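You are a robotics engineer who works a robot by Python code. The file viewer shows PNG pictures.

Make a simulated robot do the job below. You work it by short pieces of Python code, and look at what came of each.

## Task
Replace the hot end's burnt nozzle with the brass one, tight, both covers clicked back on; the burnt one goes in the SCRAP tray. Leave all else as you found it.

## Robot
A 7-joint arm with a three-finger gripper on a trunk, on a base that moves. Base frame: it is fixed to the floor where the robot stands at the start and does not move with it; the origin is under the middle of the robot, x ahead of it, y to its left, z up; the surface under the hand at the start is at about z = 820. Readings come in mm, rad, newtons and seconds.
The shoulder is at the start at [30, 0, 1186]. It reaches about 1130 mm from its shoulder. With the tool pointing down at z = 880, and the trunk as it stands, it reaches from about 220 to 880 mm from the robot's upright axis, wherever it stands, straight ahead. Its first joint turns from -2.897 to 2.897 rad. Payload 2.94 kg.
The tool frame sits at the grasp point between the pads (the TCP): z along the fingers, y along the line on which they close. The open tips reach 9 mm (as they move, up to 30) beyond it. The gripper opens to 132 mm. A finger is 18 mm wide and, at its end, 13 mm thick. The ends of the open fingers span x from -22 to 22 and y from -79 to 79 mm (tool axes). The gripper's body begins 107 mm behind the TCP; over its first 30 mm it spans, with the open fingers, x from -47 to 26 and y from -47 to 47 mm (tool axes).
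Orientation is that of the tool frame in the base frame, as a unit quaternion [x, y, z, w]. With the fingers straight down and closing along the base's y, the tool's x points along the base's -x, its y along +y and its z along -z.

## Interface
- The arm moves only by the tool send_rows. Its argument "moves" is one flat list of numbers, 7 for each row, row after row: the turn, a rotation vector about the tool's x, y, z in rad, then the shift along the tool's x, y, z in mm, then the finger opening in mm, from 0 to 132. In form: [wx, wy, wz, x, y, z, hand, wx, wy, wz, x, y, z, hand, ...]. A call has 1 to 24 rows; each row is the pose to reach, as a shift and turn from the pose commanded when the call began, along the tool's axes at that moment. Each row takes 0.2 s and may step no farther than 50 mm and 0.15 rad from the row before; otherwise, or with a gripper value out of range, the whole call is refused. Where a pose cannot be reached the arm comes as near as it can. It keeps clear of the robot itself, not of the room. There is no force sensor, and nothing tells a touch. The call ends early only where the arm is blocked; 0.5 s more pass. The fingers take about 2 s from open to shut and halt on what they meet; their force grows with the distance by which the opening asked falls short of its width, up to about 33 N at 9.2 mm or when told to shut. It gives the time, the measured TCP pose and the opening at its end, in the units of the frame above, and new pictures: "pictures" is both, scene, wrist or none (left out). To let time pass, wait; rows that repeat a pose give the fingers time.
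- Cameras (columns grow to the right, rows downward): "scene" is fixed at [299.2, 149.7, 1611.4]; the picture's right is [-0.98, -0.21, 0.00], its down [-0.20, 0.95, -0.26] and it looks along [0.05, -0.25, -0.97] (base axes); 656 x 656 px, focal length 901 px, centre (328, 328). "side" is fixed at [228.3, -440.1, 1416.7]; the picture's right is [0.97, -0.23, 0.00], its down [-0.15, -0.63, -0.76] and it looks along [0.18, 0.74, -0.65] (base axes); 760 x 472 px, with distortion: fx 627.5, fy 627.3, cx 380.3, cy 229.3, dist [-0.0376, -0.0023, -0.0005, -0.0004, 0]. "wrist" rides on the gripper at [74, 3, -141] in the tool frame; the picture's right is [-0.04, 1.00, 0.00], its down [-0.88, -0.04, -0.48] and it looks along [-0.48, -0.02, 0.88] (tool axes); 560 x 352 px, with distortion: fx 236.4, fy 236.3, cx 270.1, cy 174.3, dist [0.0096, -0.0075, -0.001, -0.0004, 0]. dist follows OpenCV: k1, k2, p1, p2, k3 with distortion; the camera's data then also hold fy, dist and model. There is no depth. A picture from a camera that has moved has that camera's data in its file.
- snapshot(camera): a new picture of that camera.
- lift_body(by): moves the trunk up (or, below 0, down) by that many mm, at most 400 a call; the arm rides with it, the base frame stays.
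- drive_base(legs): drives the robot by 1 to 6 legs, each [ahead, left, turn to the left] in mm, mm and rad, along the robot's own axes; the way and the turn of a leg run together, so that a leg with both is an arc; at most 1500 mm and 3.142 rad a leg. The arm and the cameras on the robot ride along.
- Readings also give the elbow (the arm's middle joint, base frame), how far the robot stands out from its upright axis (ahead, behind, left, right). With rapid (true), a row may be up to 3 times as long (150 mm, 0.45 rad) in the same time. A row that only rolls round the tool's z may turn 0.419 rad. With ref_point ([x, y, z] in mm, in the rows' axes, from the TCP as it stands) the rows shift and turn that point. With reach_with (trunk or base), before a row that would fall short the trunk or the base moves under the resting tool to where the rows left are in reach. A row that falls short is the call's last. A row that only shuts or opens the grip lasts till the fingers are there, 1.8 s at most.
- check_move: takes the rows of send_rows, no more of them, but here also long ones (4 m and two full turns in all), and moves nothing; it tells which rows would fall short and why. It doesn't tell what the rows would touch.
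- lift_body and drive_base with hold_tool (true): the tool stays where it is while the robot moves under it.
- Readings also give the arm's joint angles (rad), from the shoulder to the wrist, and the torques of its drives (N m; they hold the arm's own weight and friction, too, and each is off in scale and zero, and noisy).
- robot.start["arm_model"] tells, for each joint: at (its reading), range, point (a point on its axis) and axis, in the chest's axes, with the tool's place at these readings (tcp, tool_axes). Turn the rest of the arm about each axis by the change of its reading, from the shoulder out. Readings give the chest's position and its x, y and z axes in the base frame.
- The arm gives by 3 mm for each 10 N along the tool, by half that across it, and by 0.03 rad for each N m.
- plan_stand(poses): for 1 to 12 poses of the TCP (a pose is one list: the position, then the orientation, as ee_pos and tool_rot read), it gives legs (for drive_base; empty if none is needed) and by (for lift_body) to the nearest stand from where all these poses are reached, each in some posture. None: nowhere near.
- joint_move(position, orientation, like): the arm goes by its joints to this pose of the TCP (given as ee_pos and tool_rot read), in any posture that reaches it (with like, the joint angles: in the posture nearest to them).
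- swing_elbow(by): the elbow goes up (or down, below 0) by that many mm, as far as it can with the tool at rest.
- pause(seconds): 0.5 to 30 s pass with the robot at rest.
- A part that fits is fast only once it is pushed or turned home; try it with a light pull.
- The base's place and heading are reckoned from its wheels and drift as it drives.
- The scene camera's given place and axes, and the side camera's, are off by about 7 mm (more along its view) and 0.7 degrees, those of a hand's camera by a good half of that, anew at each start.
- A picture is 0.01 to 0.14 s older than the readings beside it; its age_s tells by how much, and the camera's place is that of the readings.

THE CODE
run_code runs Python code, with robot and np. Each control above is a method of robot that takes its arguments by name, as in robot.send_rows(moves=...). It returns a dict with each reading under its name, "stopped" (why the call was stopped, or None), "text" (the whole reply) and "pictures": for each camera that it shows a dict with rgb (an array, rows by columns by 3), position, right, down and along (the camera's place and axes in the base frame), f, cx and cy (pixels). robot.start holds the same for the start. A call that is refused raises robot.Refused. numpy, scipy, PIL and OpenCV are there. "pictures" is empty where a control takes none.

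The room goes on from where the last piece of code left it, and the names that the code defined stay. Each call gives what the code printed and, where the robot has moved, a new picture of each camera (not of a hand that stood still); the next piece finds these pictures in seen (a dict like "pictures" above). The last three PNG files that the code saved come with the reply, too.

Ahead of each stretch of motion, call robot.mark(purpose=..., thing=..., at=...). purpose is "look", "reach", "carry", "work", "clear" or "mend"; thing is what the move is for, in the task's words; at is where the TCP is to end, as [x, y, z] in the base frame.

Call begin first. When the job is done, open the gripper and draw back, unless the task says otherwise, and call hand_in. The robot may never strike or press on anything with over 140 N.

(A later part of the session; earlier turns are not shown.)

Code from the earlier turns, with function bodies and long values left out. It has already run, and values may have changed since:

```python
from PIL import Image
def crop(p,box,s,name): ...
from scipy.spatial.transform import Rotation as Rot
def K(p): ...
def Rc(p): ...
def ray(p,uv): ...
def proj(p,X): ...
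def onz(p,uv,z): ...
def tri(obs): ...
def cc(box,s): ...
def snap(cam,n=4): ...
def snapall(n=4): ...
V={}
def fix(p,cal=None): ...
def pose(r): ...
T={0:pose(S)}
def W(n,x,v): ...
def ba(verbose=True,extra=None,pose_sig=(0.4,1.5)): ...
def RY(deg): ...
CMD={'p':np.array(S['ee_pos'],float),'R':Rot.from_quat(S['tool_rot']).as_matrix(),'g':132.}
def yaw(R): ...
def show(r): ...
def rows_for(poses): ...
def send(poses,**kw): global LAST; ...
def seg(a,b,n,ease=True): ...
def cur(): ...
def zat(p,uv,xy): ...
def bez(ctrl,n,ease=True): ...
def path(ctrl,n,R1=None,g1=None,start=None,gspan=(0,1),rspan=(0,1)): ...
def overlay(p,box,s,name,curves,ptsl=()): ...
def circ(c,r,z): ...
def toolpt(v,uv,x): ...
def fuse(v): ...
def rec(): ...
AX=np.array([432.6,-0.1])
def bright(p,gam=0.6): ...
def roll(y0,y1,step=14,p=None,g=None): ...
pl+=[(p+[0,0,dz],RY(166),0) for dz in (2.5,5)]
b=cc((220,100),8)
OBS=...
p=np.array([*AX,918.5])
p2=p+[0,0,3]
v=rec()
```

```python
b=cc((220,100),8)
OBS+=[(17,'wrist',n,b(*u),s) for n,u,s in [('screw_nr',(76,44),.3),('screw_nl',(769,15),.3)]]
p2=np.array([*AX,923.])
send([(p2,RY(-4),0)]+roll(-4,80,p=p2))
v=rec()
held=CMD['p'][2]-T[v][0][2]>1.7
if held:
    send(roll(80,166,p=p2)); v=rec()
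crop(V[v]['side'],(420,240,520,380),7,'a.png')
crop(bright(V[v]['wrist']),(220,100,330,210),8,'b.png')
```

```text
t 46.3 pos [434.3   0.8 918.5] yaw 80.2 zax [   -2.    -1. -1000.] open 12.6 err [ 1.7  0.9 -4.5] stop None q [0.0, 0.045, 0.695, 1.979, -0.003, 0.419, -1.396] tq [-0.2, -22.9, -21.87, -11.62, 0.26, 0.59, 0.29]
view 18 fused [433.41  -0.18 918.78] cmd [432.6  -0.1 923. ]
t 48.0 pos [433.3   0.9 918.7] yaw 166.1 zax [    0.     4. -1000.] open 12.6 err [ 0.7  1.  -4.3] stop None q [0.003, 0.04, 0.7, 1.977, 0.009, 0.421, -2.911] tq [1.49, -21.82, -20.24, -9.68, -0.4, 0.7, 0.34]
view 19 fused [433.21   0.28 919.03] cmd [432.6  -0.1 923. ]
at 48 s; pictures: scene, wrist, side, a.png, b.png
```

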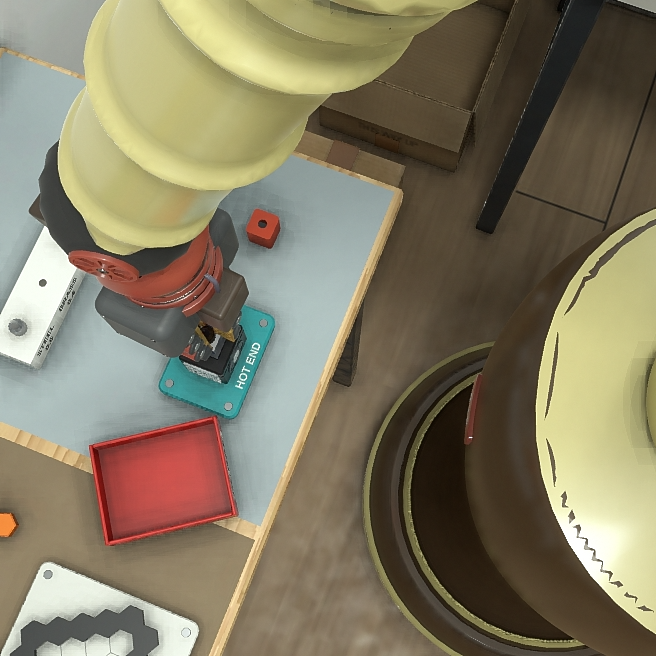

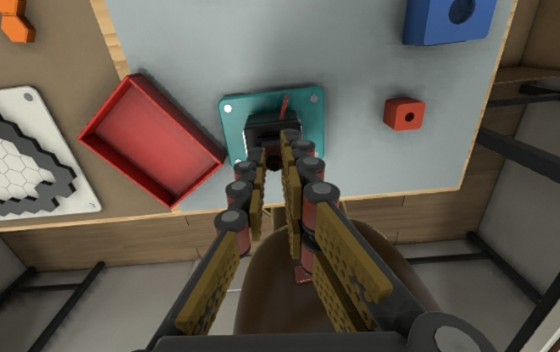

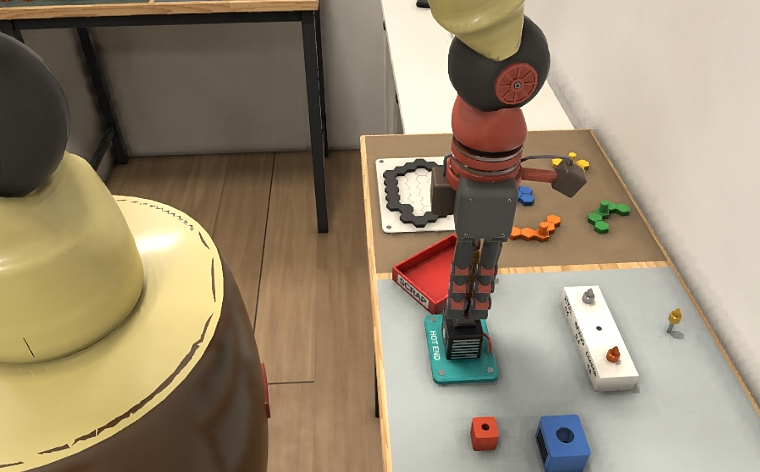

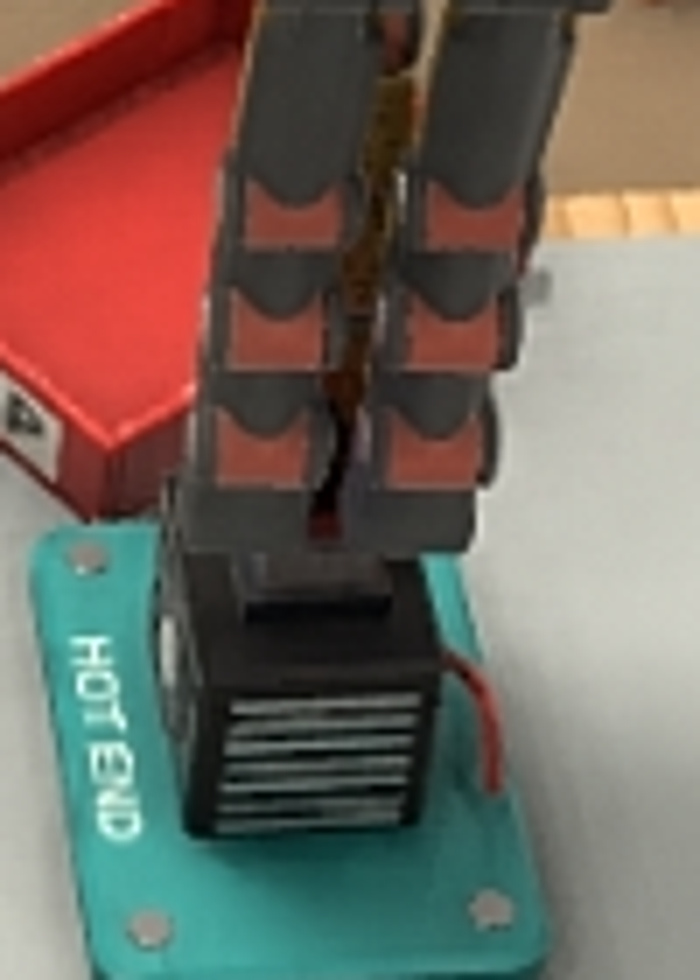

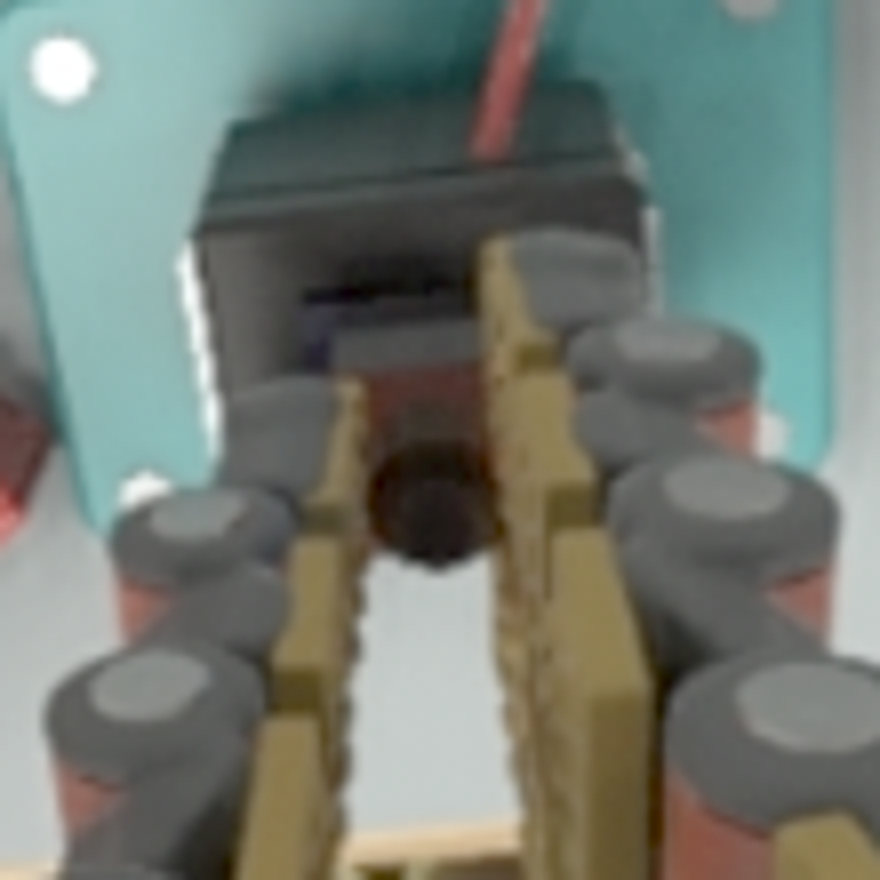

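```python
p=np.array([*AX,919.3])
send([(p,RY(166),0),(p,RY(166),22)]+roll(166,0,step=19,p=p,g=22))
v=rec()
def side_by(items,name):
    ims=[]
    for p,box,s in items:
        im=Image.fromarray(p['rgb']).crop(box); ims.append(im.resize((int(im.width*s),int(im.height*s)),Image.BICUBIC))
    out=Image.new('RGB',(sum(i.width for i in ims),max(i.height for i in ims))); x=0
    for i in ims: out.paste(i,(x,0)); x+=i.width
    out.save(name)
side_by([(bright(V[k]['wrist']),(255,130,295,180),16) for k in (15,v)],'a.png')
side_by([(bright(V[k]['side']),(445,285,485,335),16) for k in (15,v)],'b.png')
```

```text
t 51.0 pos [433.6  -0.5 918.5] yaw -0.1 zax [   -4.     0. -1000.] open 21.9 err [ 1.  -0.4 -0.8] stop None q [0.005, 0.045, 0.698, 1.974, 0.007, 0.424, -0.009] tq [0.47, -18.06, -16.3, -8.7, -0.11, 0.13, 0.21]
view 20 fused [433.05  -0.35 918.64] cmd [432.6  -0.1 919.3]
at 51 s; pictures: scene, wrist, side, a.png, b.png
```

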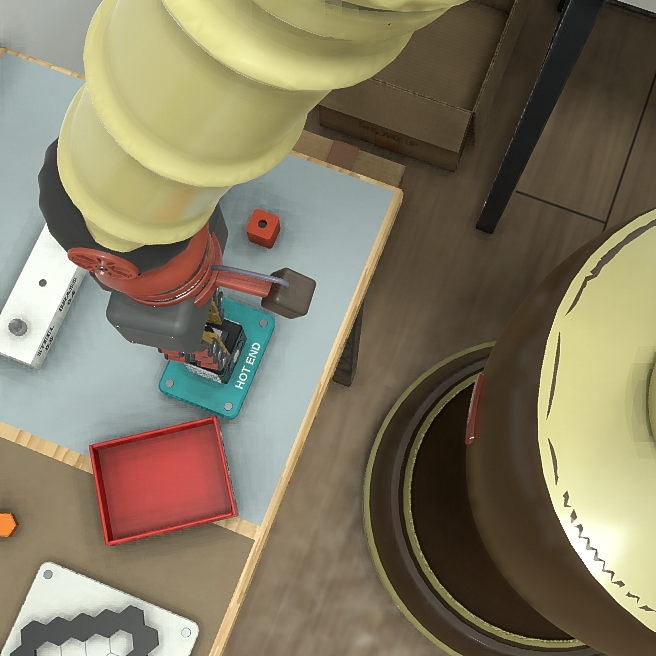

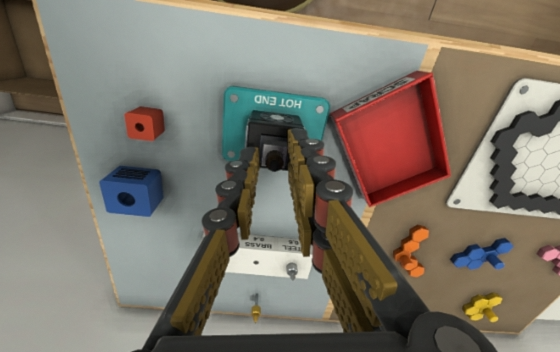

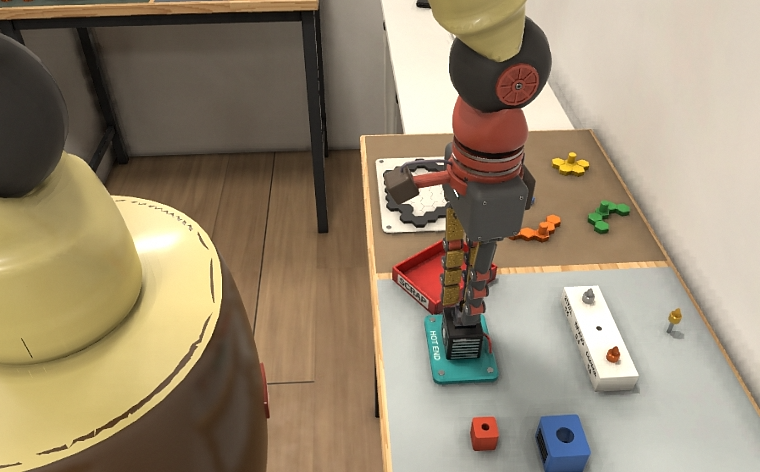

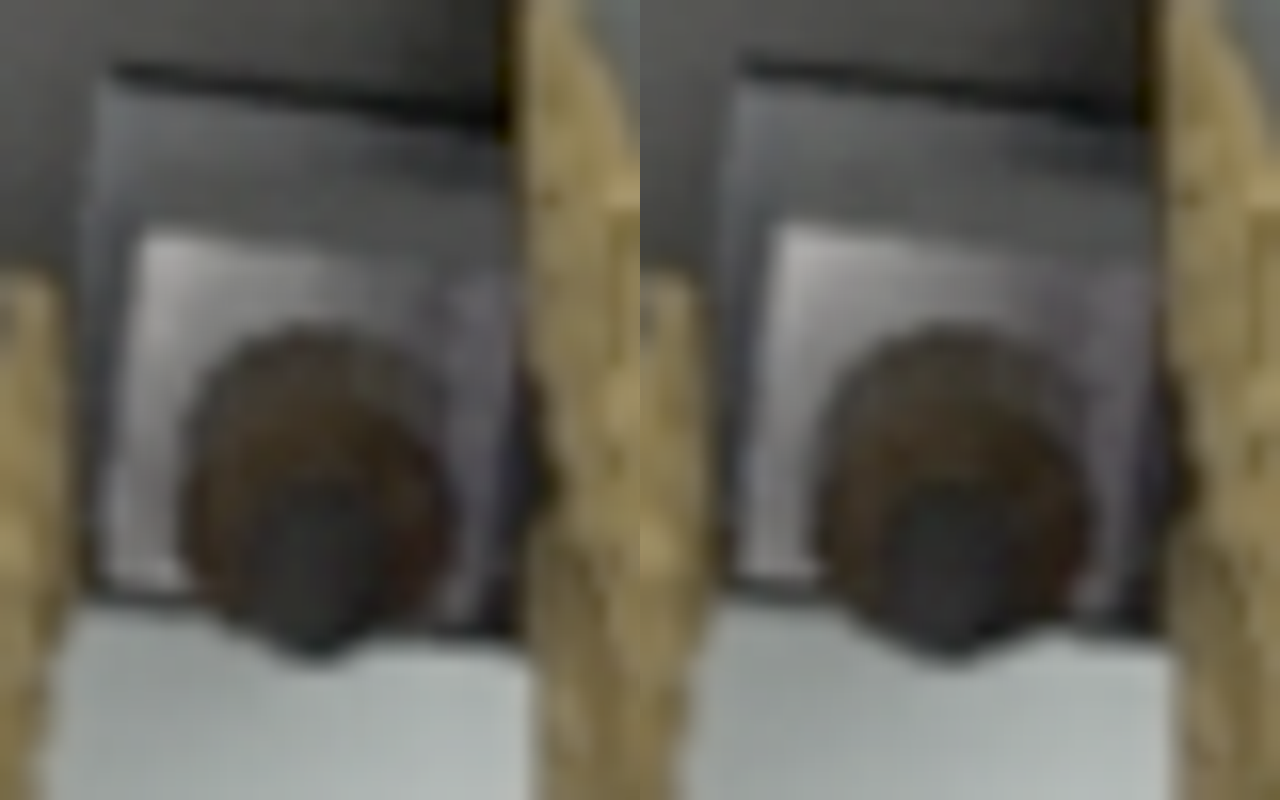

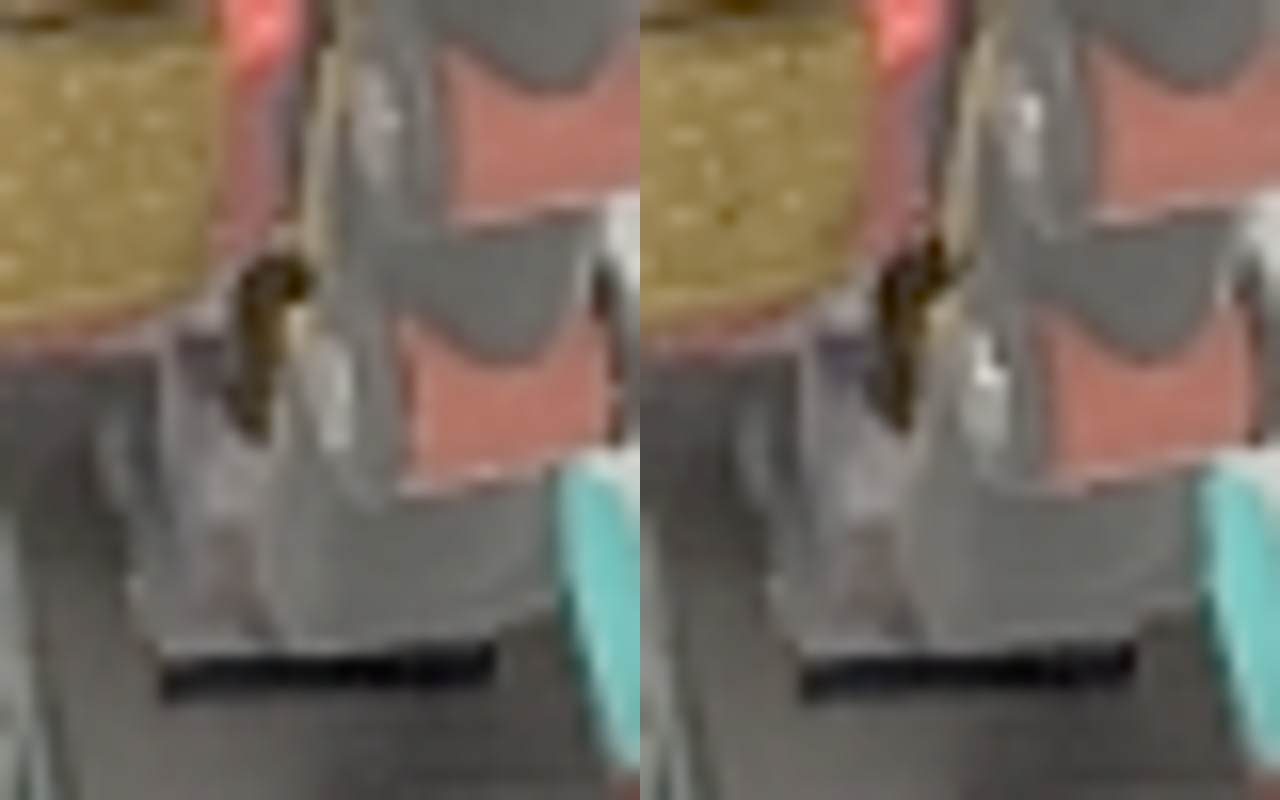

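```python
p=np.array([*AX,919.3])
send(roll(0,-165,step=19,p=p,g=22)+[(p,RY(-165),0)])
v=rec()
p2=p+[0,0,4.2]
first=True
for y0,y1 in ((-165,-90),(-90,-10),(-10,80),(80,166)):
    send(([(p2,RY(-160),0)]+roll(-160,y1,p=p2)) if first else roll(y0,y1,p=p2)); first=False
    v=rec()
    if CMD['p'][2]-T[v][0][2]<1.8: print('free at',y1); break
crop(V[v]['side'],(420,240,520,380),7,'a.png')
crop(bright(V[v]['wrist']),(220,100,330,210),8,'b.png')
```

```text
t 54.1 pos [434.    0.2 918.7] yaw -165.2 zax [    0.     0. -1000.] open 12.4 err [ 1.4  0.3 -0.6] stop None q [0.003, 0.047, 0.695, 1.979, 0.009, 0.417, 2.871] tq [2.76, -18.01, -16.56, -9.14, -0.48, 0.0, 0.27]
view 21 fused [434.14  -0.84 918.5 ] cmd [432.6  -0.1 919.3]
t 55.9 pos [433.    0.8 918.8] yaw -89.9 zax [   -6.    -0. -1000.] open 11.9 err [ 0.4  0.9 -4.7] stop None q [0.002, 0.044, 0.696, 1.979, 0.003, 0.424, 1.564] tq [1.93, -23.11, -22.55, -11.72, -0.27, 0.48, 0.3]
view 22 fused [432.76  -0.2  918.98] cmd [432.6  -0.1 923.5]
t 57.4 pos [433.    0.5 917.8] yaw -9.8 zax [   -4.     4. -1000.] open 11.9 err [ 0.4  0.6 -5.7] stop None q [0.005, 0.044, 0.7, 1.974, 0.01, 0.426, 0.155] tq [-0.42, -22.59, -21.71, -14.24, -0.1, -0.64, 0.39]
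view 23 fused [432.79  -0.   918.8 ] cmd [432.6  -0.1 923.5]
t 59.2 pos [434.2   0.1 919.8] yaw 80.0 zax [   -5.     6. -1000.] open 11.9 err [ 1.6  0.2 -3.7] stop None q [0.007, 0.038, 0.703, 1.974, 0.017, 0.426, -1.419] tq [0.13, -21.93, -19.99, -10.01, -0.33, 0.72, 0.35]
view 24 fused [433.02  -0.59 920.16] cmd [432.6  -0.1 923.5]
t 60.9 pos [433.6   0.1 918.6] yaw 166.2 zax [   -6.     3. -1000.] open 11.9 err [ 1.   0.2 -4.9] stop None q [0.003, 0.035, 0.709, 1.969, 0.009, 0.431, -2.911] tq [1.4, -22.02, -20.38, -11.17, -0.17, 0.36, 0.31]
view 25 fused [432.74  -0.25 919.61] cmd [432.6  -0.1 923.5]
at 61 s; pictures: scene, wrist, side, a.png, b.png
```

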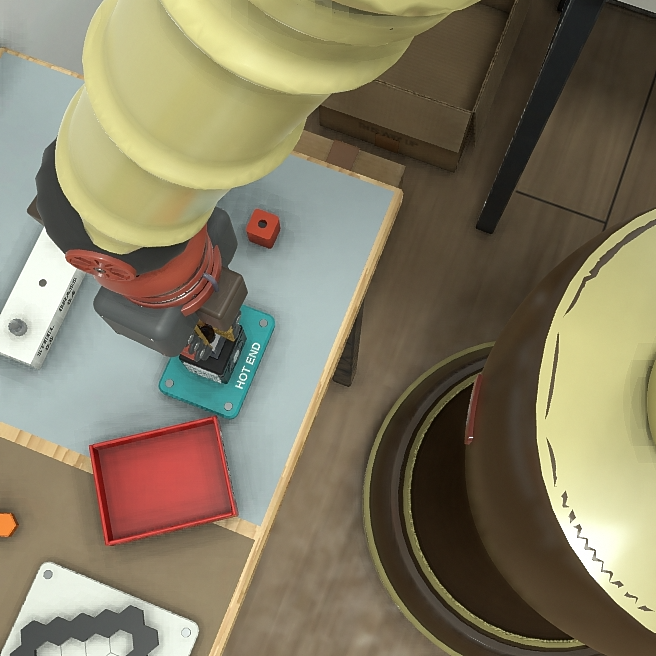

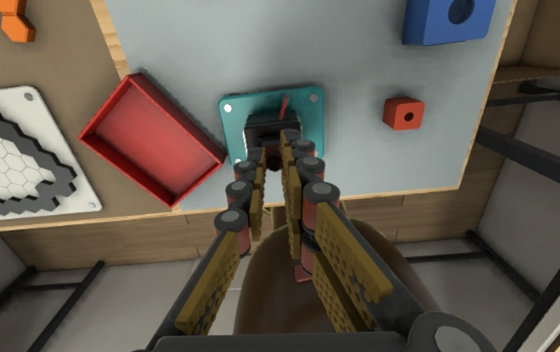

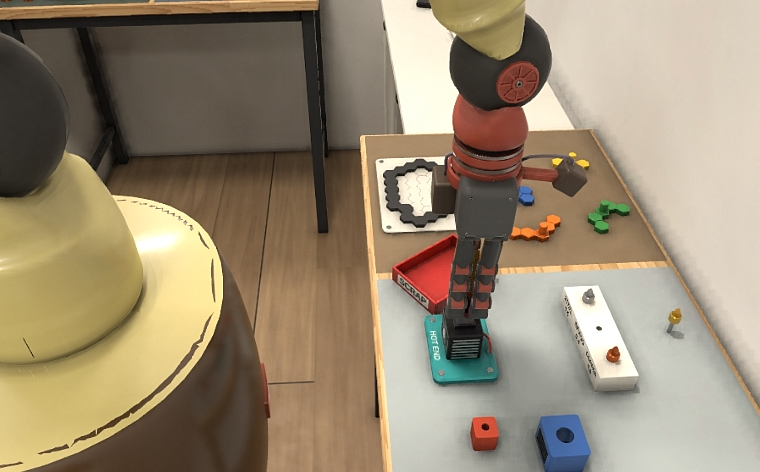

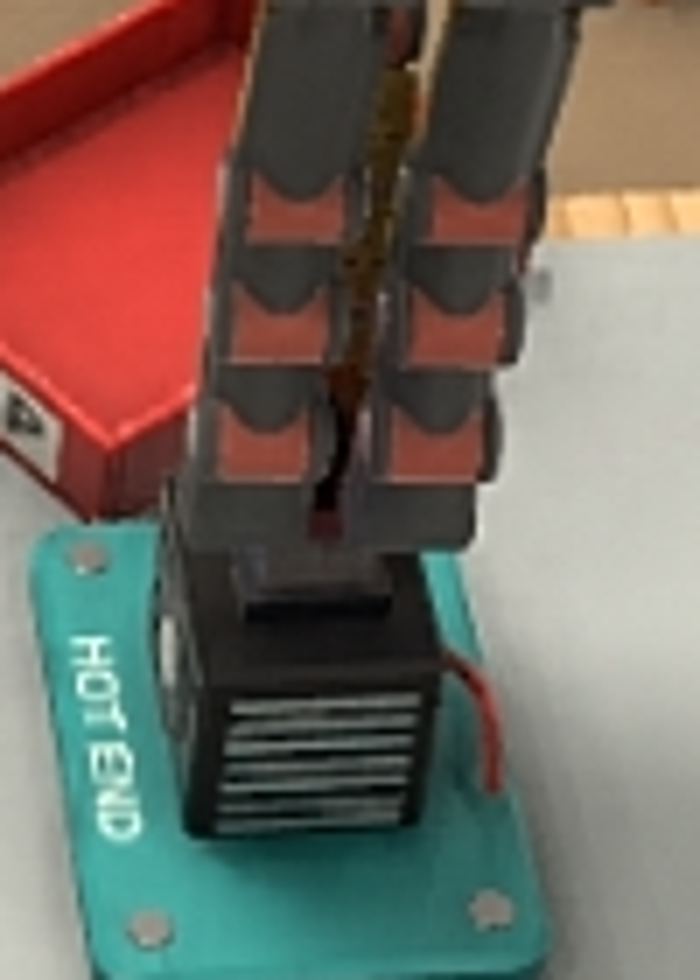

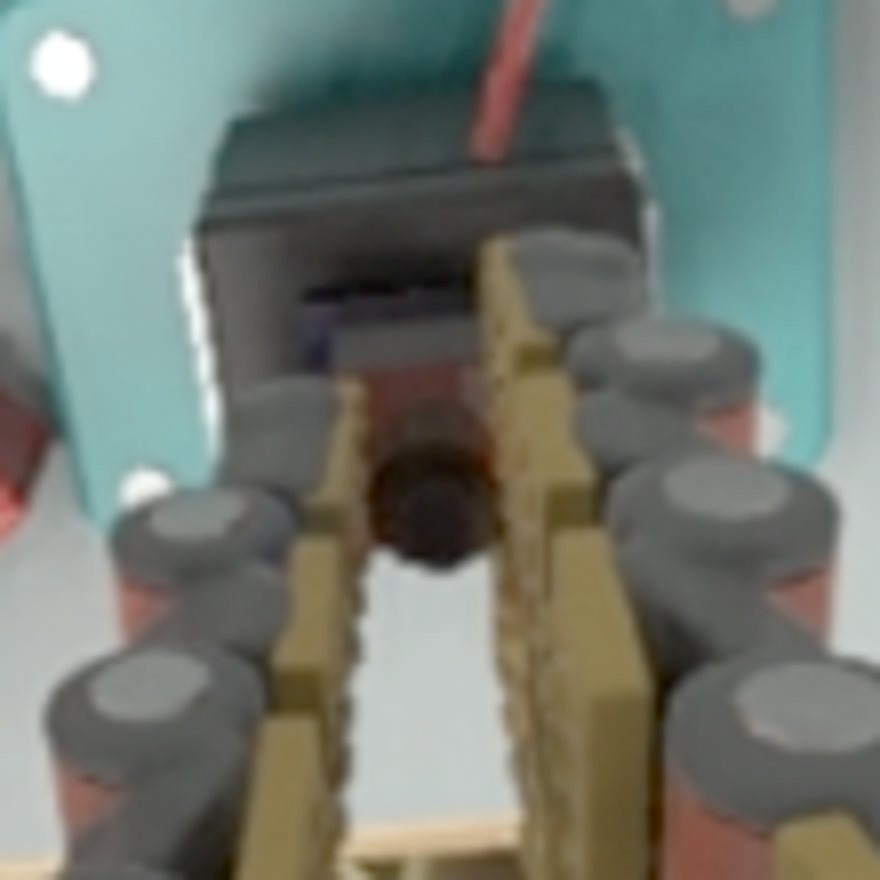

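```python
def rewind(y0,y1,p,g=22):
    pl=[(p,RY(y0),CMD['g']),(p,RY(y0),g)]+roll(y0,y1,step=19,p=p,g=g)+[(p,RY(y1),0)]
    return pl
def rows_unwrapped(pl):
    m=np.array(rows_for(pl)).reshape(-1,7)
    return m
# rotation vectors beyond half a turn: keep them continuous
def rows_for(poses):
    m=[];prev=np.zeros(3)
    for p,R,g in poses:
        w=Rot.from_matrix(CMD['R'].T@R).as_rotvec(); n=np.linalg.norm(w)
        if n>1e-6:
            alt=w*(1-2*np.pi/n)
            if np.linalg.norm(alt-prev)<np.linalg.norm(w-prev): w=alt
        prev=w
        m+=list(w)+list(CMD['R'].T@(np.array(p,float)-CMD['p']))+[float(g)]
    return [float(x) for x in m]
p=np.array([*AX,920.2])
pl=rewind(166,-165,p); print(len(pl))
print(robot.check_move(moves=rows_for(pl))['text'])
send(pl)
v=rec()
p2=p+[0,0,4.2]
first=True
for y0,y1 in ((-165,-10),(-10,166)):
    send(([(p2,RY(-160),0)]+roll(-160,y1,p=p2)) if first else roll(y0,y1,p=p2)); first=False
    v=rec()
    if CMD['p'][2]-T[v][0][2]<1.9: print('free at',y1); break
crop(V[v]['side'],(420,240,520,380),7,'a.png')
crop(bright(V[v]['wrist']),(220,100,330,210),8,'b.png')
```

```text
21
every row is in reach
t 66.5 pos [432.2   0.8 920.2] yaw -164.9 zax [   -1.     4. -1000.] open 11.9 err [-0.4  0.9  0. ] stop None q [0.005, 0.042, 0.698, 1.977, 0.01, 0.421, 2.864] tq [2.89, -18.03, -17.54, -9.49, -0.45, -0.01, 0.23]
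view 26 fused [432.51  -0.22 919.6 ] cmd [432.6  -0.1 920.2]
t 69.3 pos [432.    0.1 923.9] yaw -10.1 zax [   -6.     1. -1000.] open 11.9 err [-0.6  0.2 -0.5] stop None q [0.003, 0.035, 0.696, 1.972, 0.003, 0.44, 0.168] tq [0.59, -17.27, -16.4, -8.67, -0.03, 0.28, 0.37]
view 27 fused [432.47  -0.41 923.7 ] cmd [432.6  -0.1 924.4]
free at -10
at 69 s; pictures: scene, wrist, side, a.png, b.png
```

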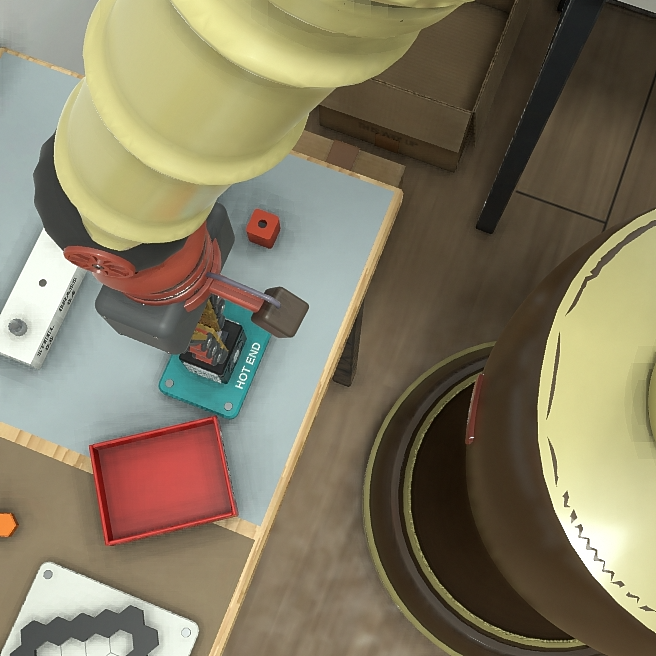

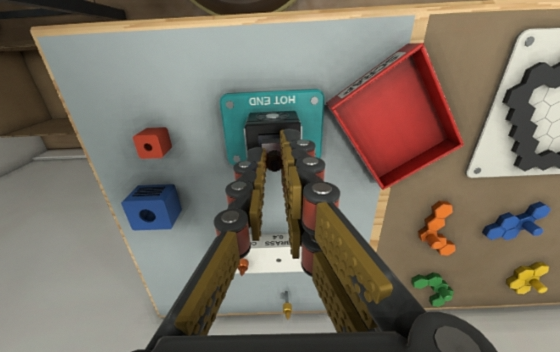

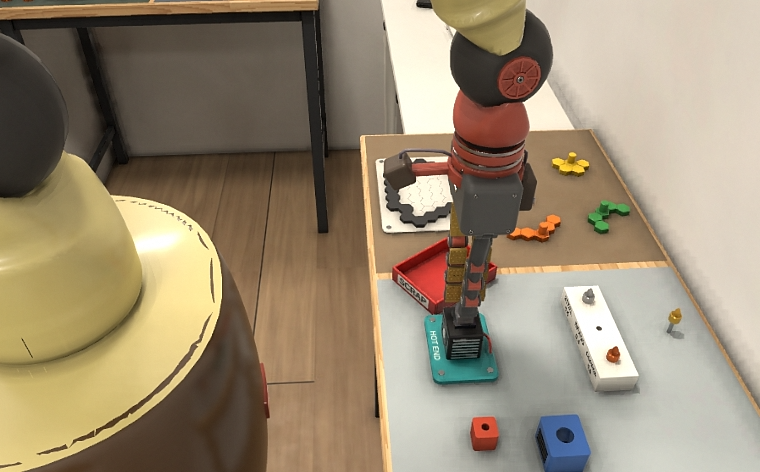

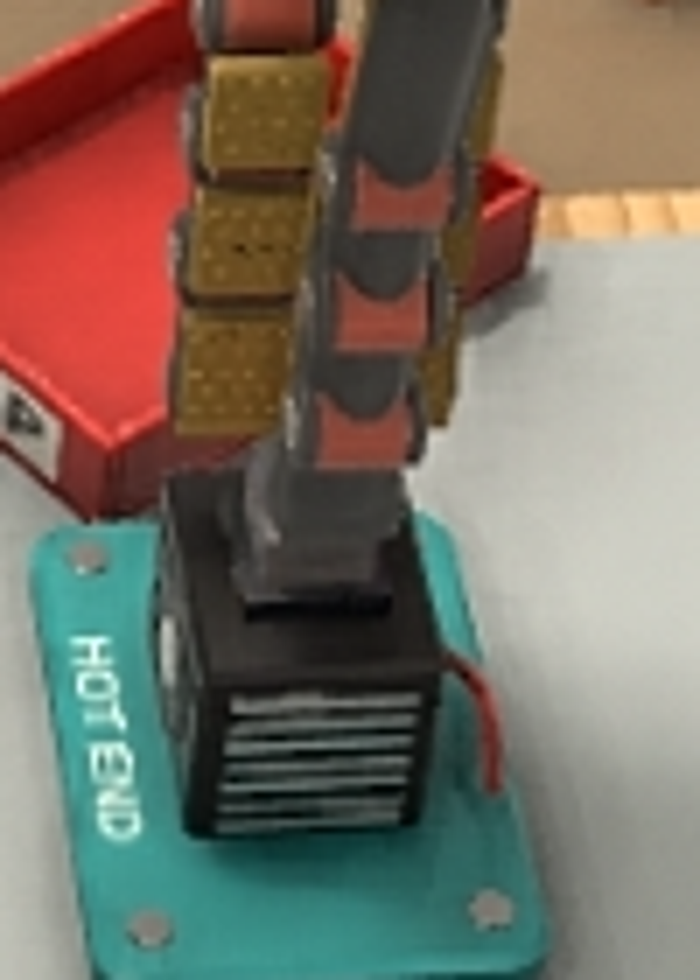

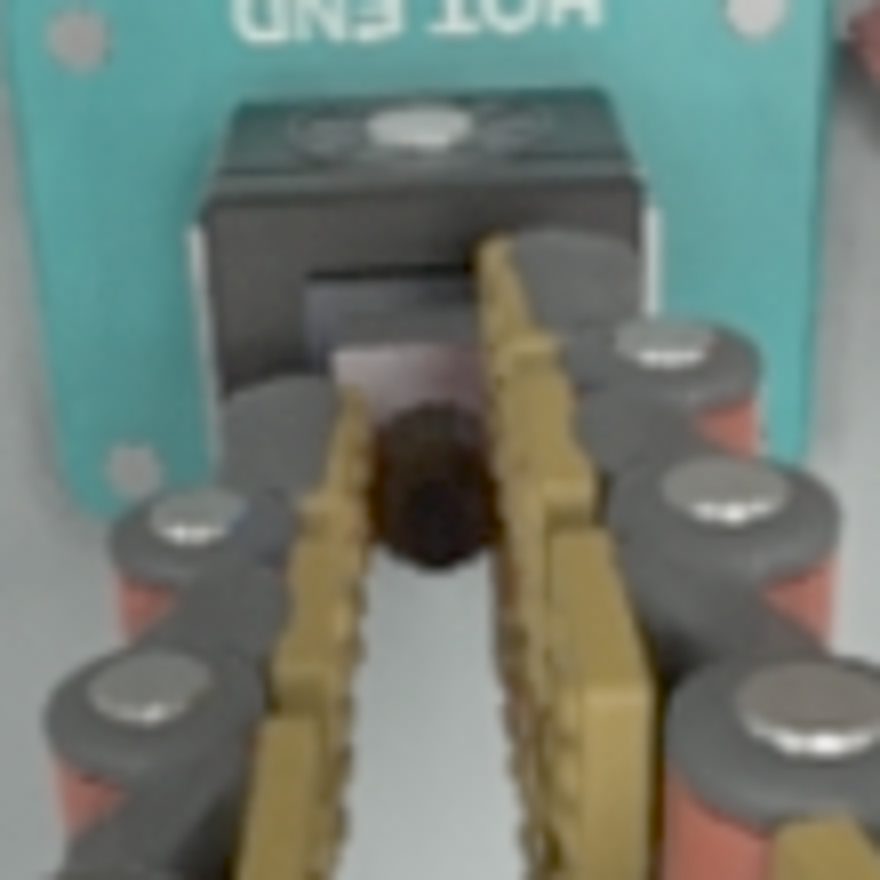

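```python
b=cc((220,100),8)
OBS+=[(27,'wrist',n,b(*u),s) for n,u,s in [('screw_nr',(80,38),.3),('screw_nl',(757,8),.4),('h_nr',(330,351),.5)]]
robot.mark(purpose='carry',thing='burnt nozzle',at=[*AX,944])
send([(np.array([*AX,z]),RY(-10),0) for z in (929,936,941,944)])
v=rec()
crop(V[v]['side'],(420,240,520,380),7,'a.png')
crop(bright(V[v]['wrist']),(220,90,330,200),8,'b.png')
sc_=fix(V[0]['scene'])
tr=np.array([onz(sc_,u,842) for u in [(90,446),(217,418),(238,516),(107,545)]]);print(tr,tr.mean(0))
```

```text
t 70.6 pos [433.2   0.1 943.1] yaw -10.3 zax [   -6.     3. -1000.] open 11.9 err [ 0.6  0.2 -0.9] stop None q [0.003, 0.002, 0.672, 1.986, 0.003, 0.485, 0.173] tq [0.97, -17.76, -16.38, -9.74, -0.18, 0.18, 0.32]
view 28 fused [433.1   -0.68 943.46] cmd [432.6  -0.1 944. ]
[[516.69 102.18 842.  ]
 [417.12  57.83 842.  ]
 [381.46 133.73 842.  ]
 [481.65 177.85 842.  ]] [449.23 117.9  842.  ]
at 71 s; pictures: scene, wrist, side, a.png, b.png
```

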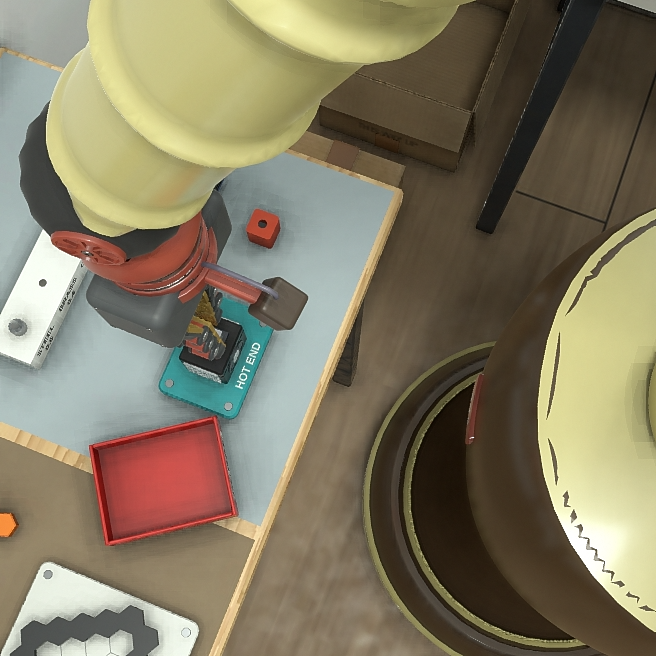

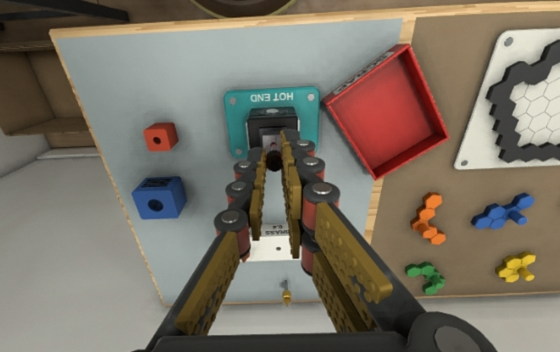

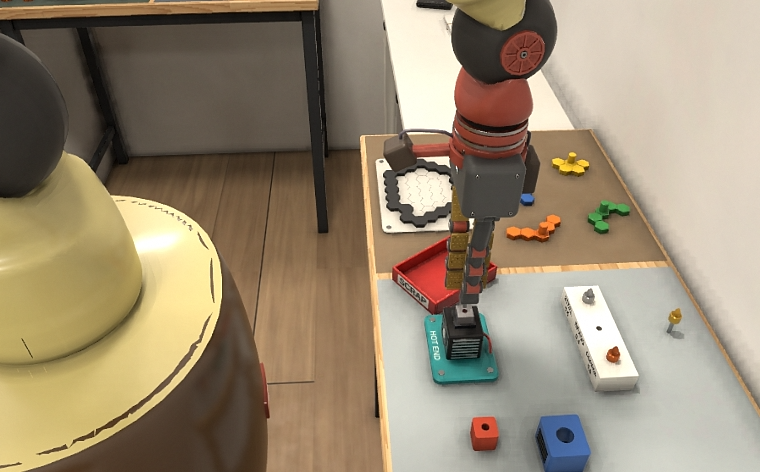

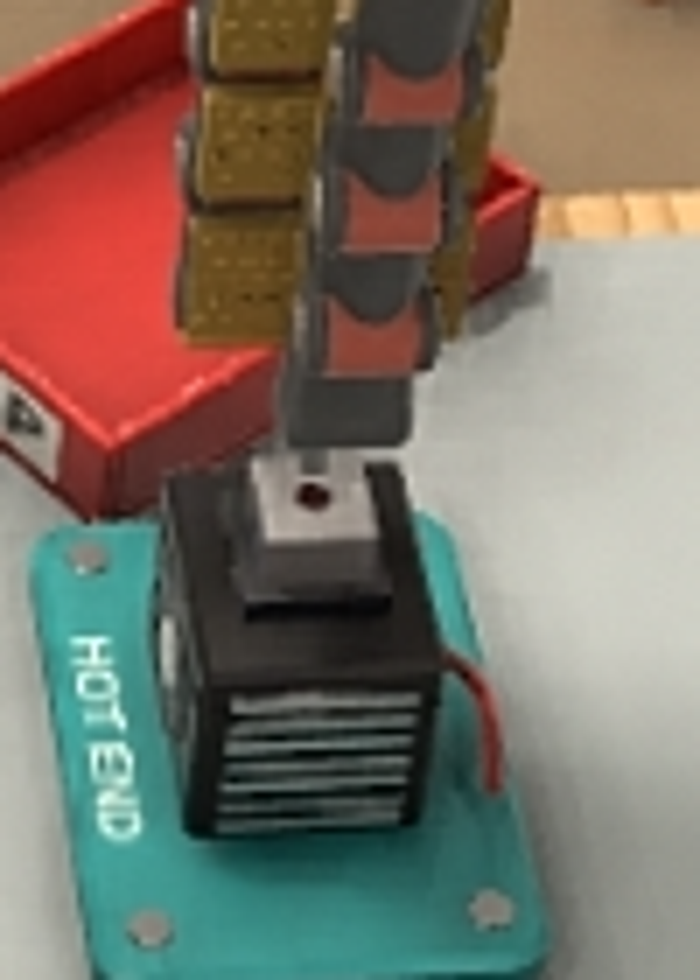

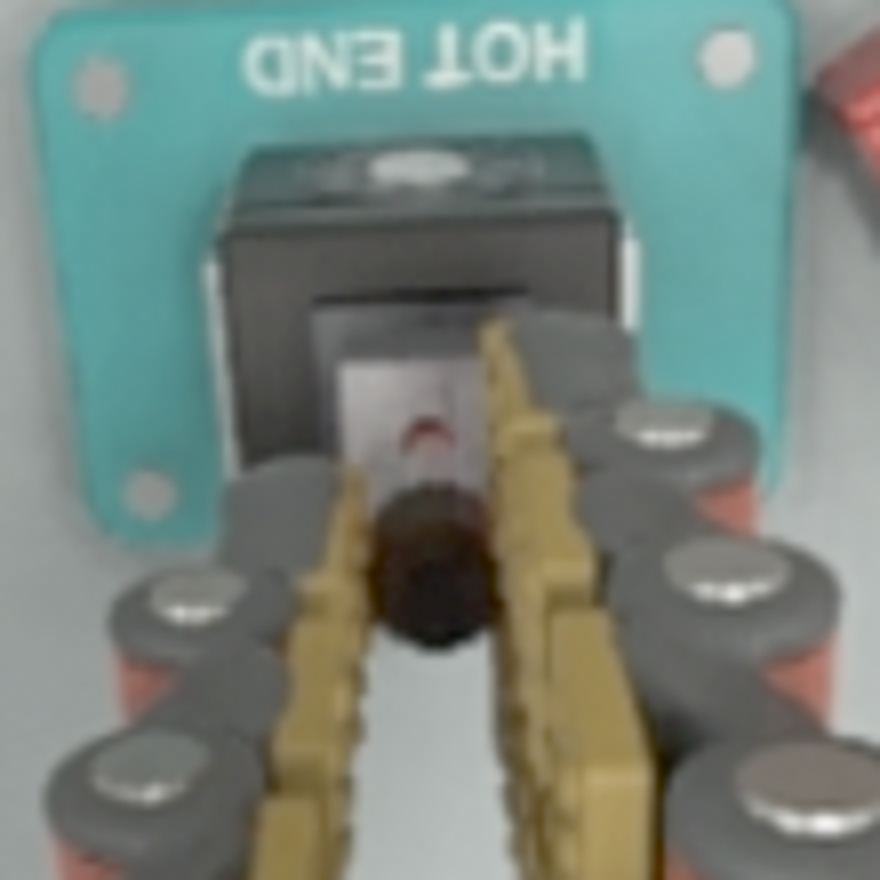

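```python
TR=np.array([449,118.])
robot.mark(purpose='carry',thing='burnt nozzle',at=[*TR,876])
pl=path([[*AX,962],[441,70,965],[*TR,955],[*TR,884]],8)+[(np.array([*TR,z]),CMD['R'],0) for z in (878,875.5)]
send(pl)
v=rec()
crop(V[v]['side'],(390,200,530,390),6,'a.png')
crop(V[v]['scene'],(150,290,280,420),7,'b.png')
crop(V[v]['wrist'],(0,60,560,352),2,'c.png')
```

```text
t 72.9 pos [449.5 119.2 875.7] yaw -9.8 zax [    0.     4. -1000.] open 11.9 err [0.5 1.2 0.2] stop None q [-0.274, 0.175, 0.73, 1.859, 0.009, 0.377, 0.436] tq [-0.07, -20.94, -16.57, -7.4, -0.12, 0.08, 0.32]
view 29 fused [449.91 119.21 876.17] cmd [449.  118.  875.5]
at 73 s; pictures: scene, wrist, side, a.png, b.png, c.png
```

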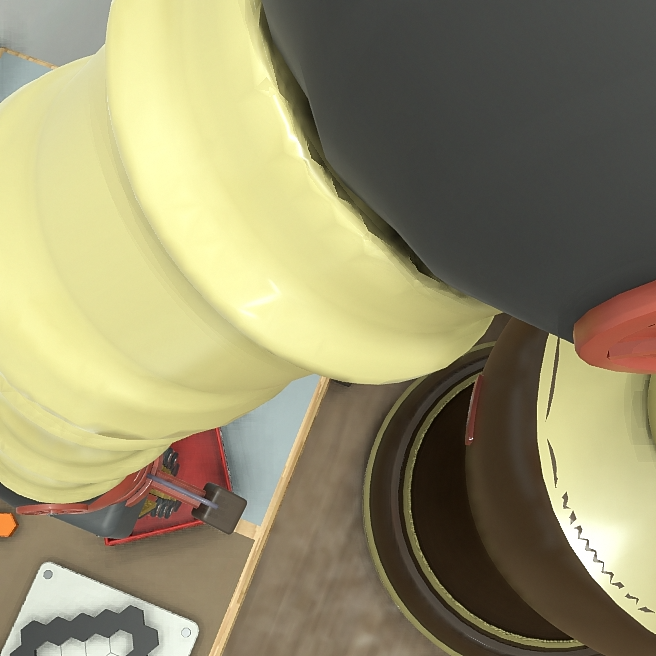

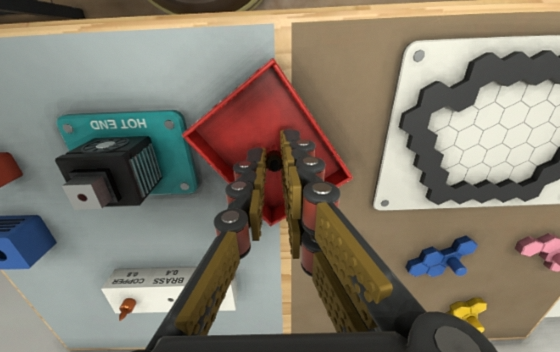

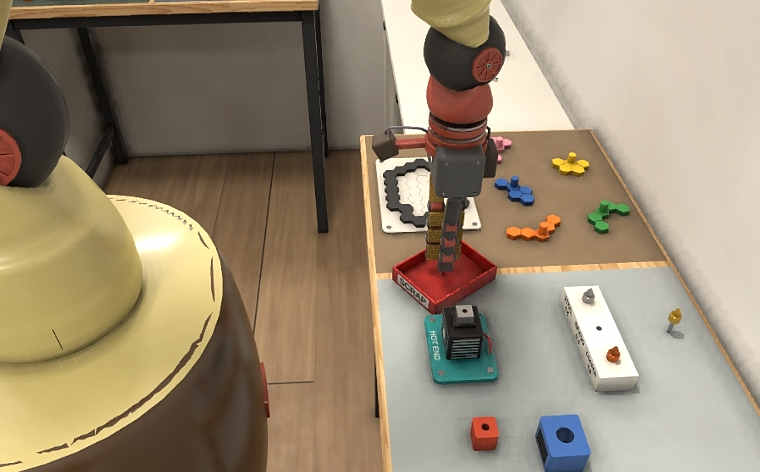

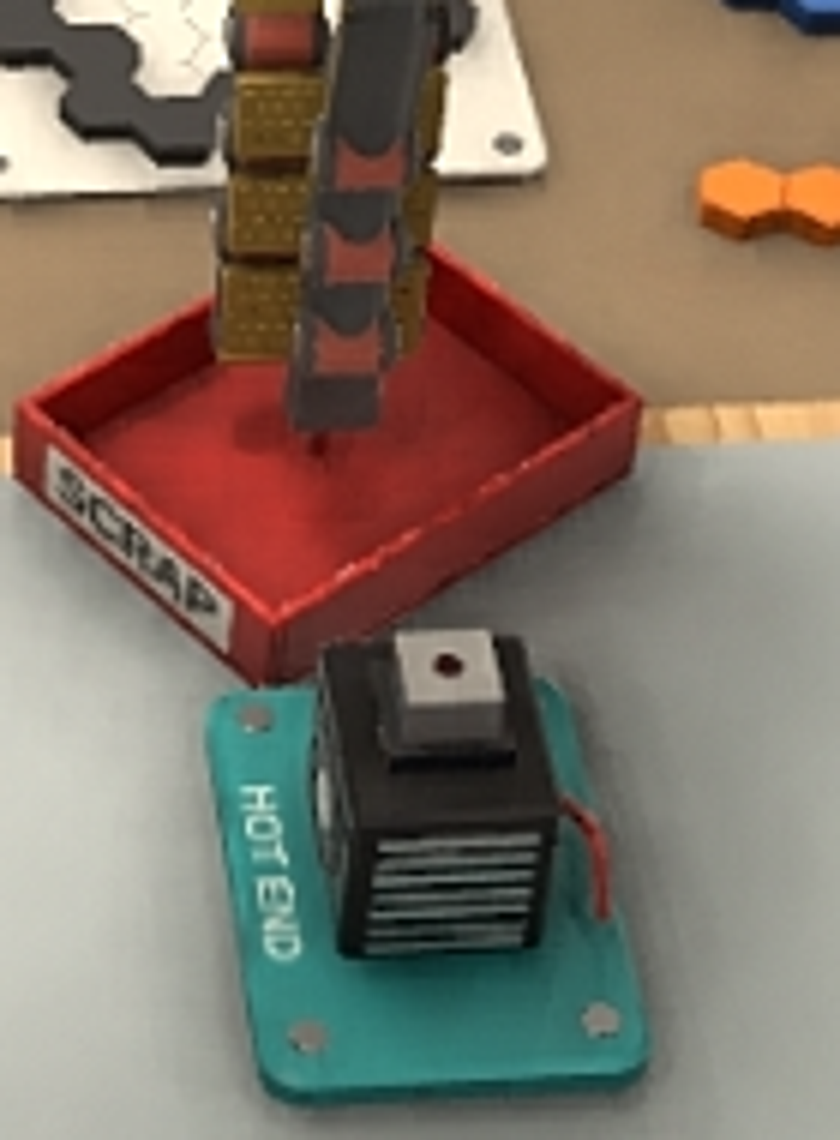

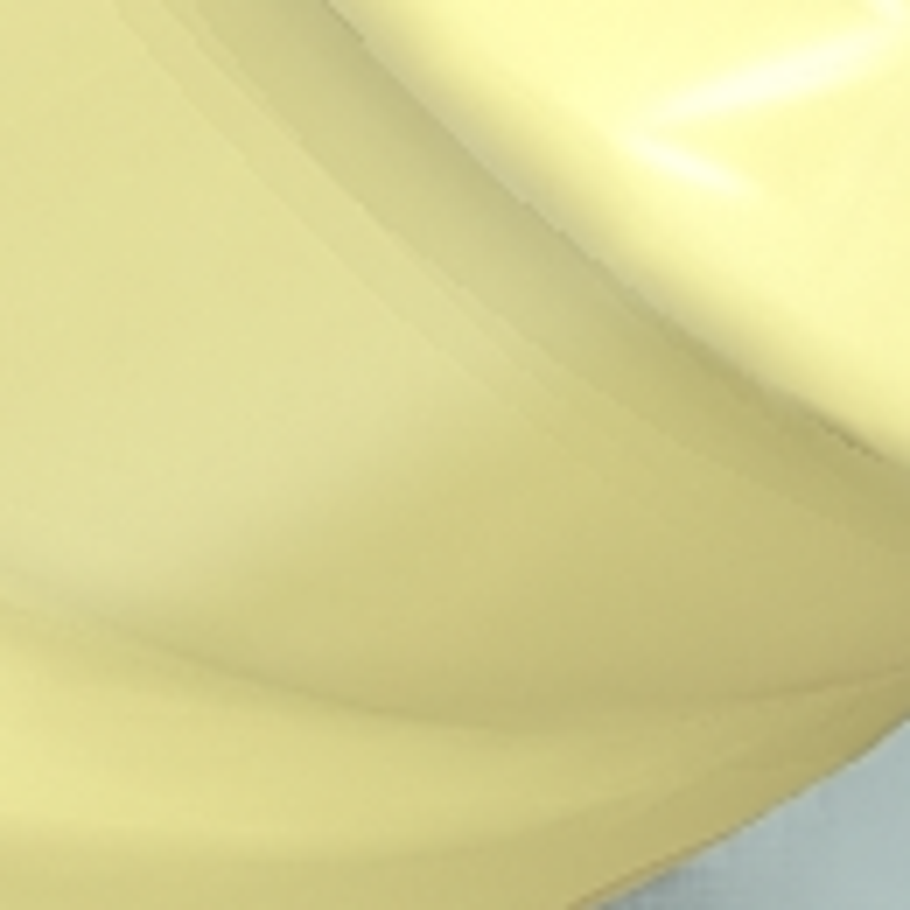

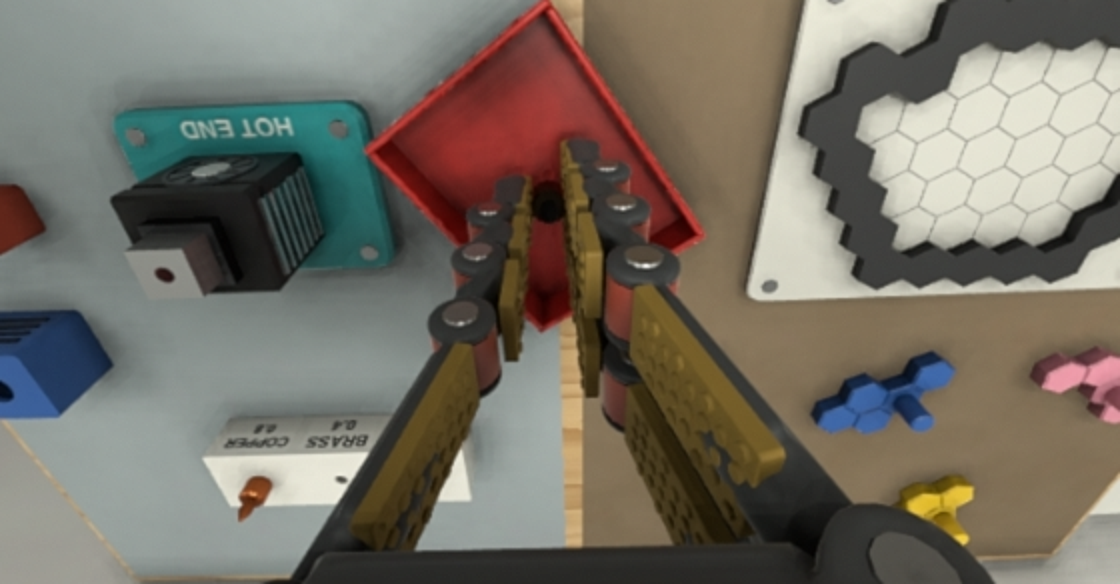

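```python
b=cc((220,90),8);a=cc((390,200),6);c=cc((0,60),2)
OBS+=[(28,'wrist',n,b(*u),s) for n,u,s in [('screw_nr',(103,89),.3),('screw_nl',(728,58),.3),('screw_fr',(150,494),.3),('h_nr',(337,362),.5)]]
OBS+=[(29,'wrist',n,c(*u),s) for n,u,s in [('screw_nr',(135,136),.5),('screw_nl',(338,129),.5),('screw_fl',(369,253),.5),('bore',(164.5,275),.4),('rackhole',(341,480),.6)]]
OBS+=[(29,'side',n,a(*u),s) for n,u,s in [('bore',(448,664),.3),('h_nr',(404,705),.5),('h_fr',(504,701),.5),('h_nl',(394,631),.5)]]
crop(V[0]['scene'],(180,0,340,160),5,'a.png')
crop(V[5]['wrist'],(20,100,240,200),5,'b.png')
crop(V[29]['side'],(480,0,760,472),2.5,'c.png')
sd_=fix(V[29]['side'])
print('far edge',[onz(sd_,u,820) for u in [(592,129),(672,266),(759,413)]])
print('wall foot',[onz(fix(V[0]['scene']),u,0) for u in [(240,128),(297,0)]],[onz(fix(V[5]['wrist']),u,0) for u in [(47,133),(183,128)]])
```

```text
far edge [array([829.98, 422.33, 820.  ]), array([764.74,  68.36, 820.  ]), array([ 725.25, -163.21,  820.  ])]
wall foot [array([ 636.5 , -606.47,    0.  ]), array([ 586.48, -905.  ,    0.  ])] [array([  545.26, -1161.29,     0.  ]), array([ 646.39, -573.18,    0.  ])]
at 73 s; pictures: a.png, b.png, c.png
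```

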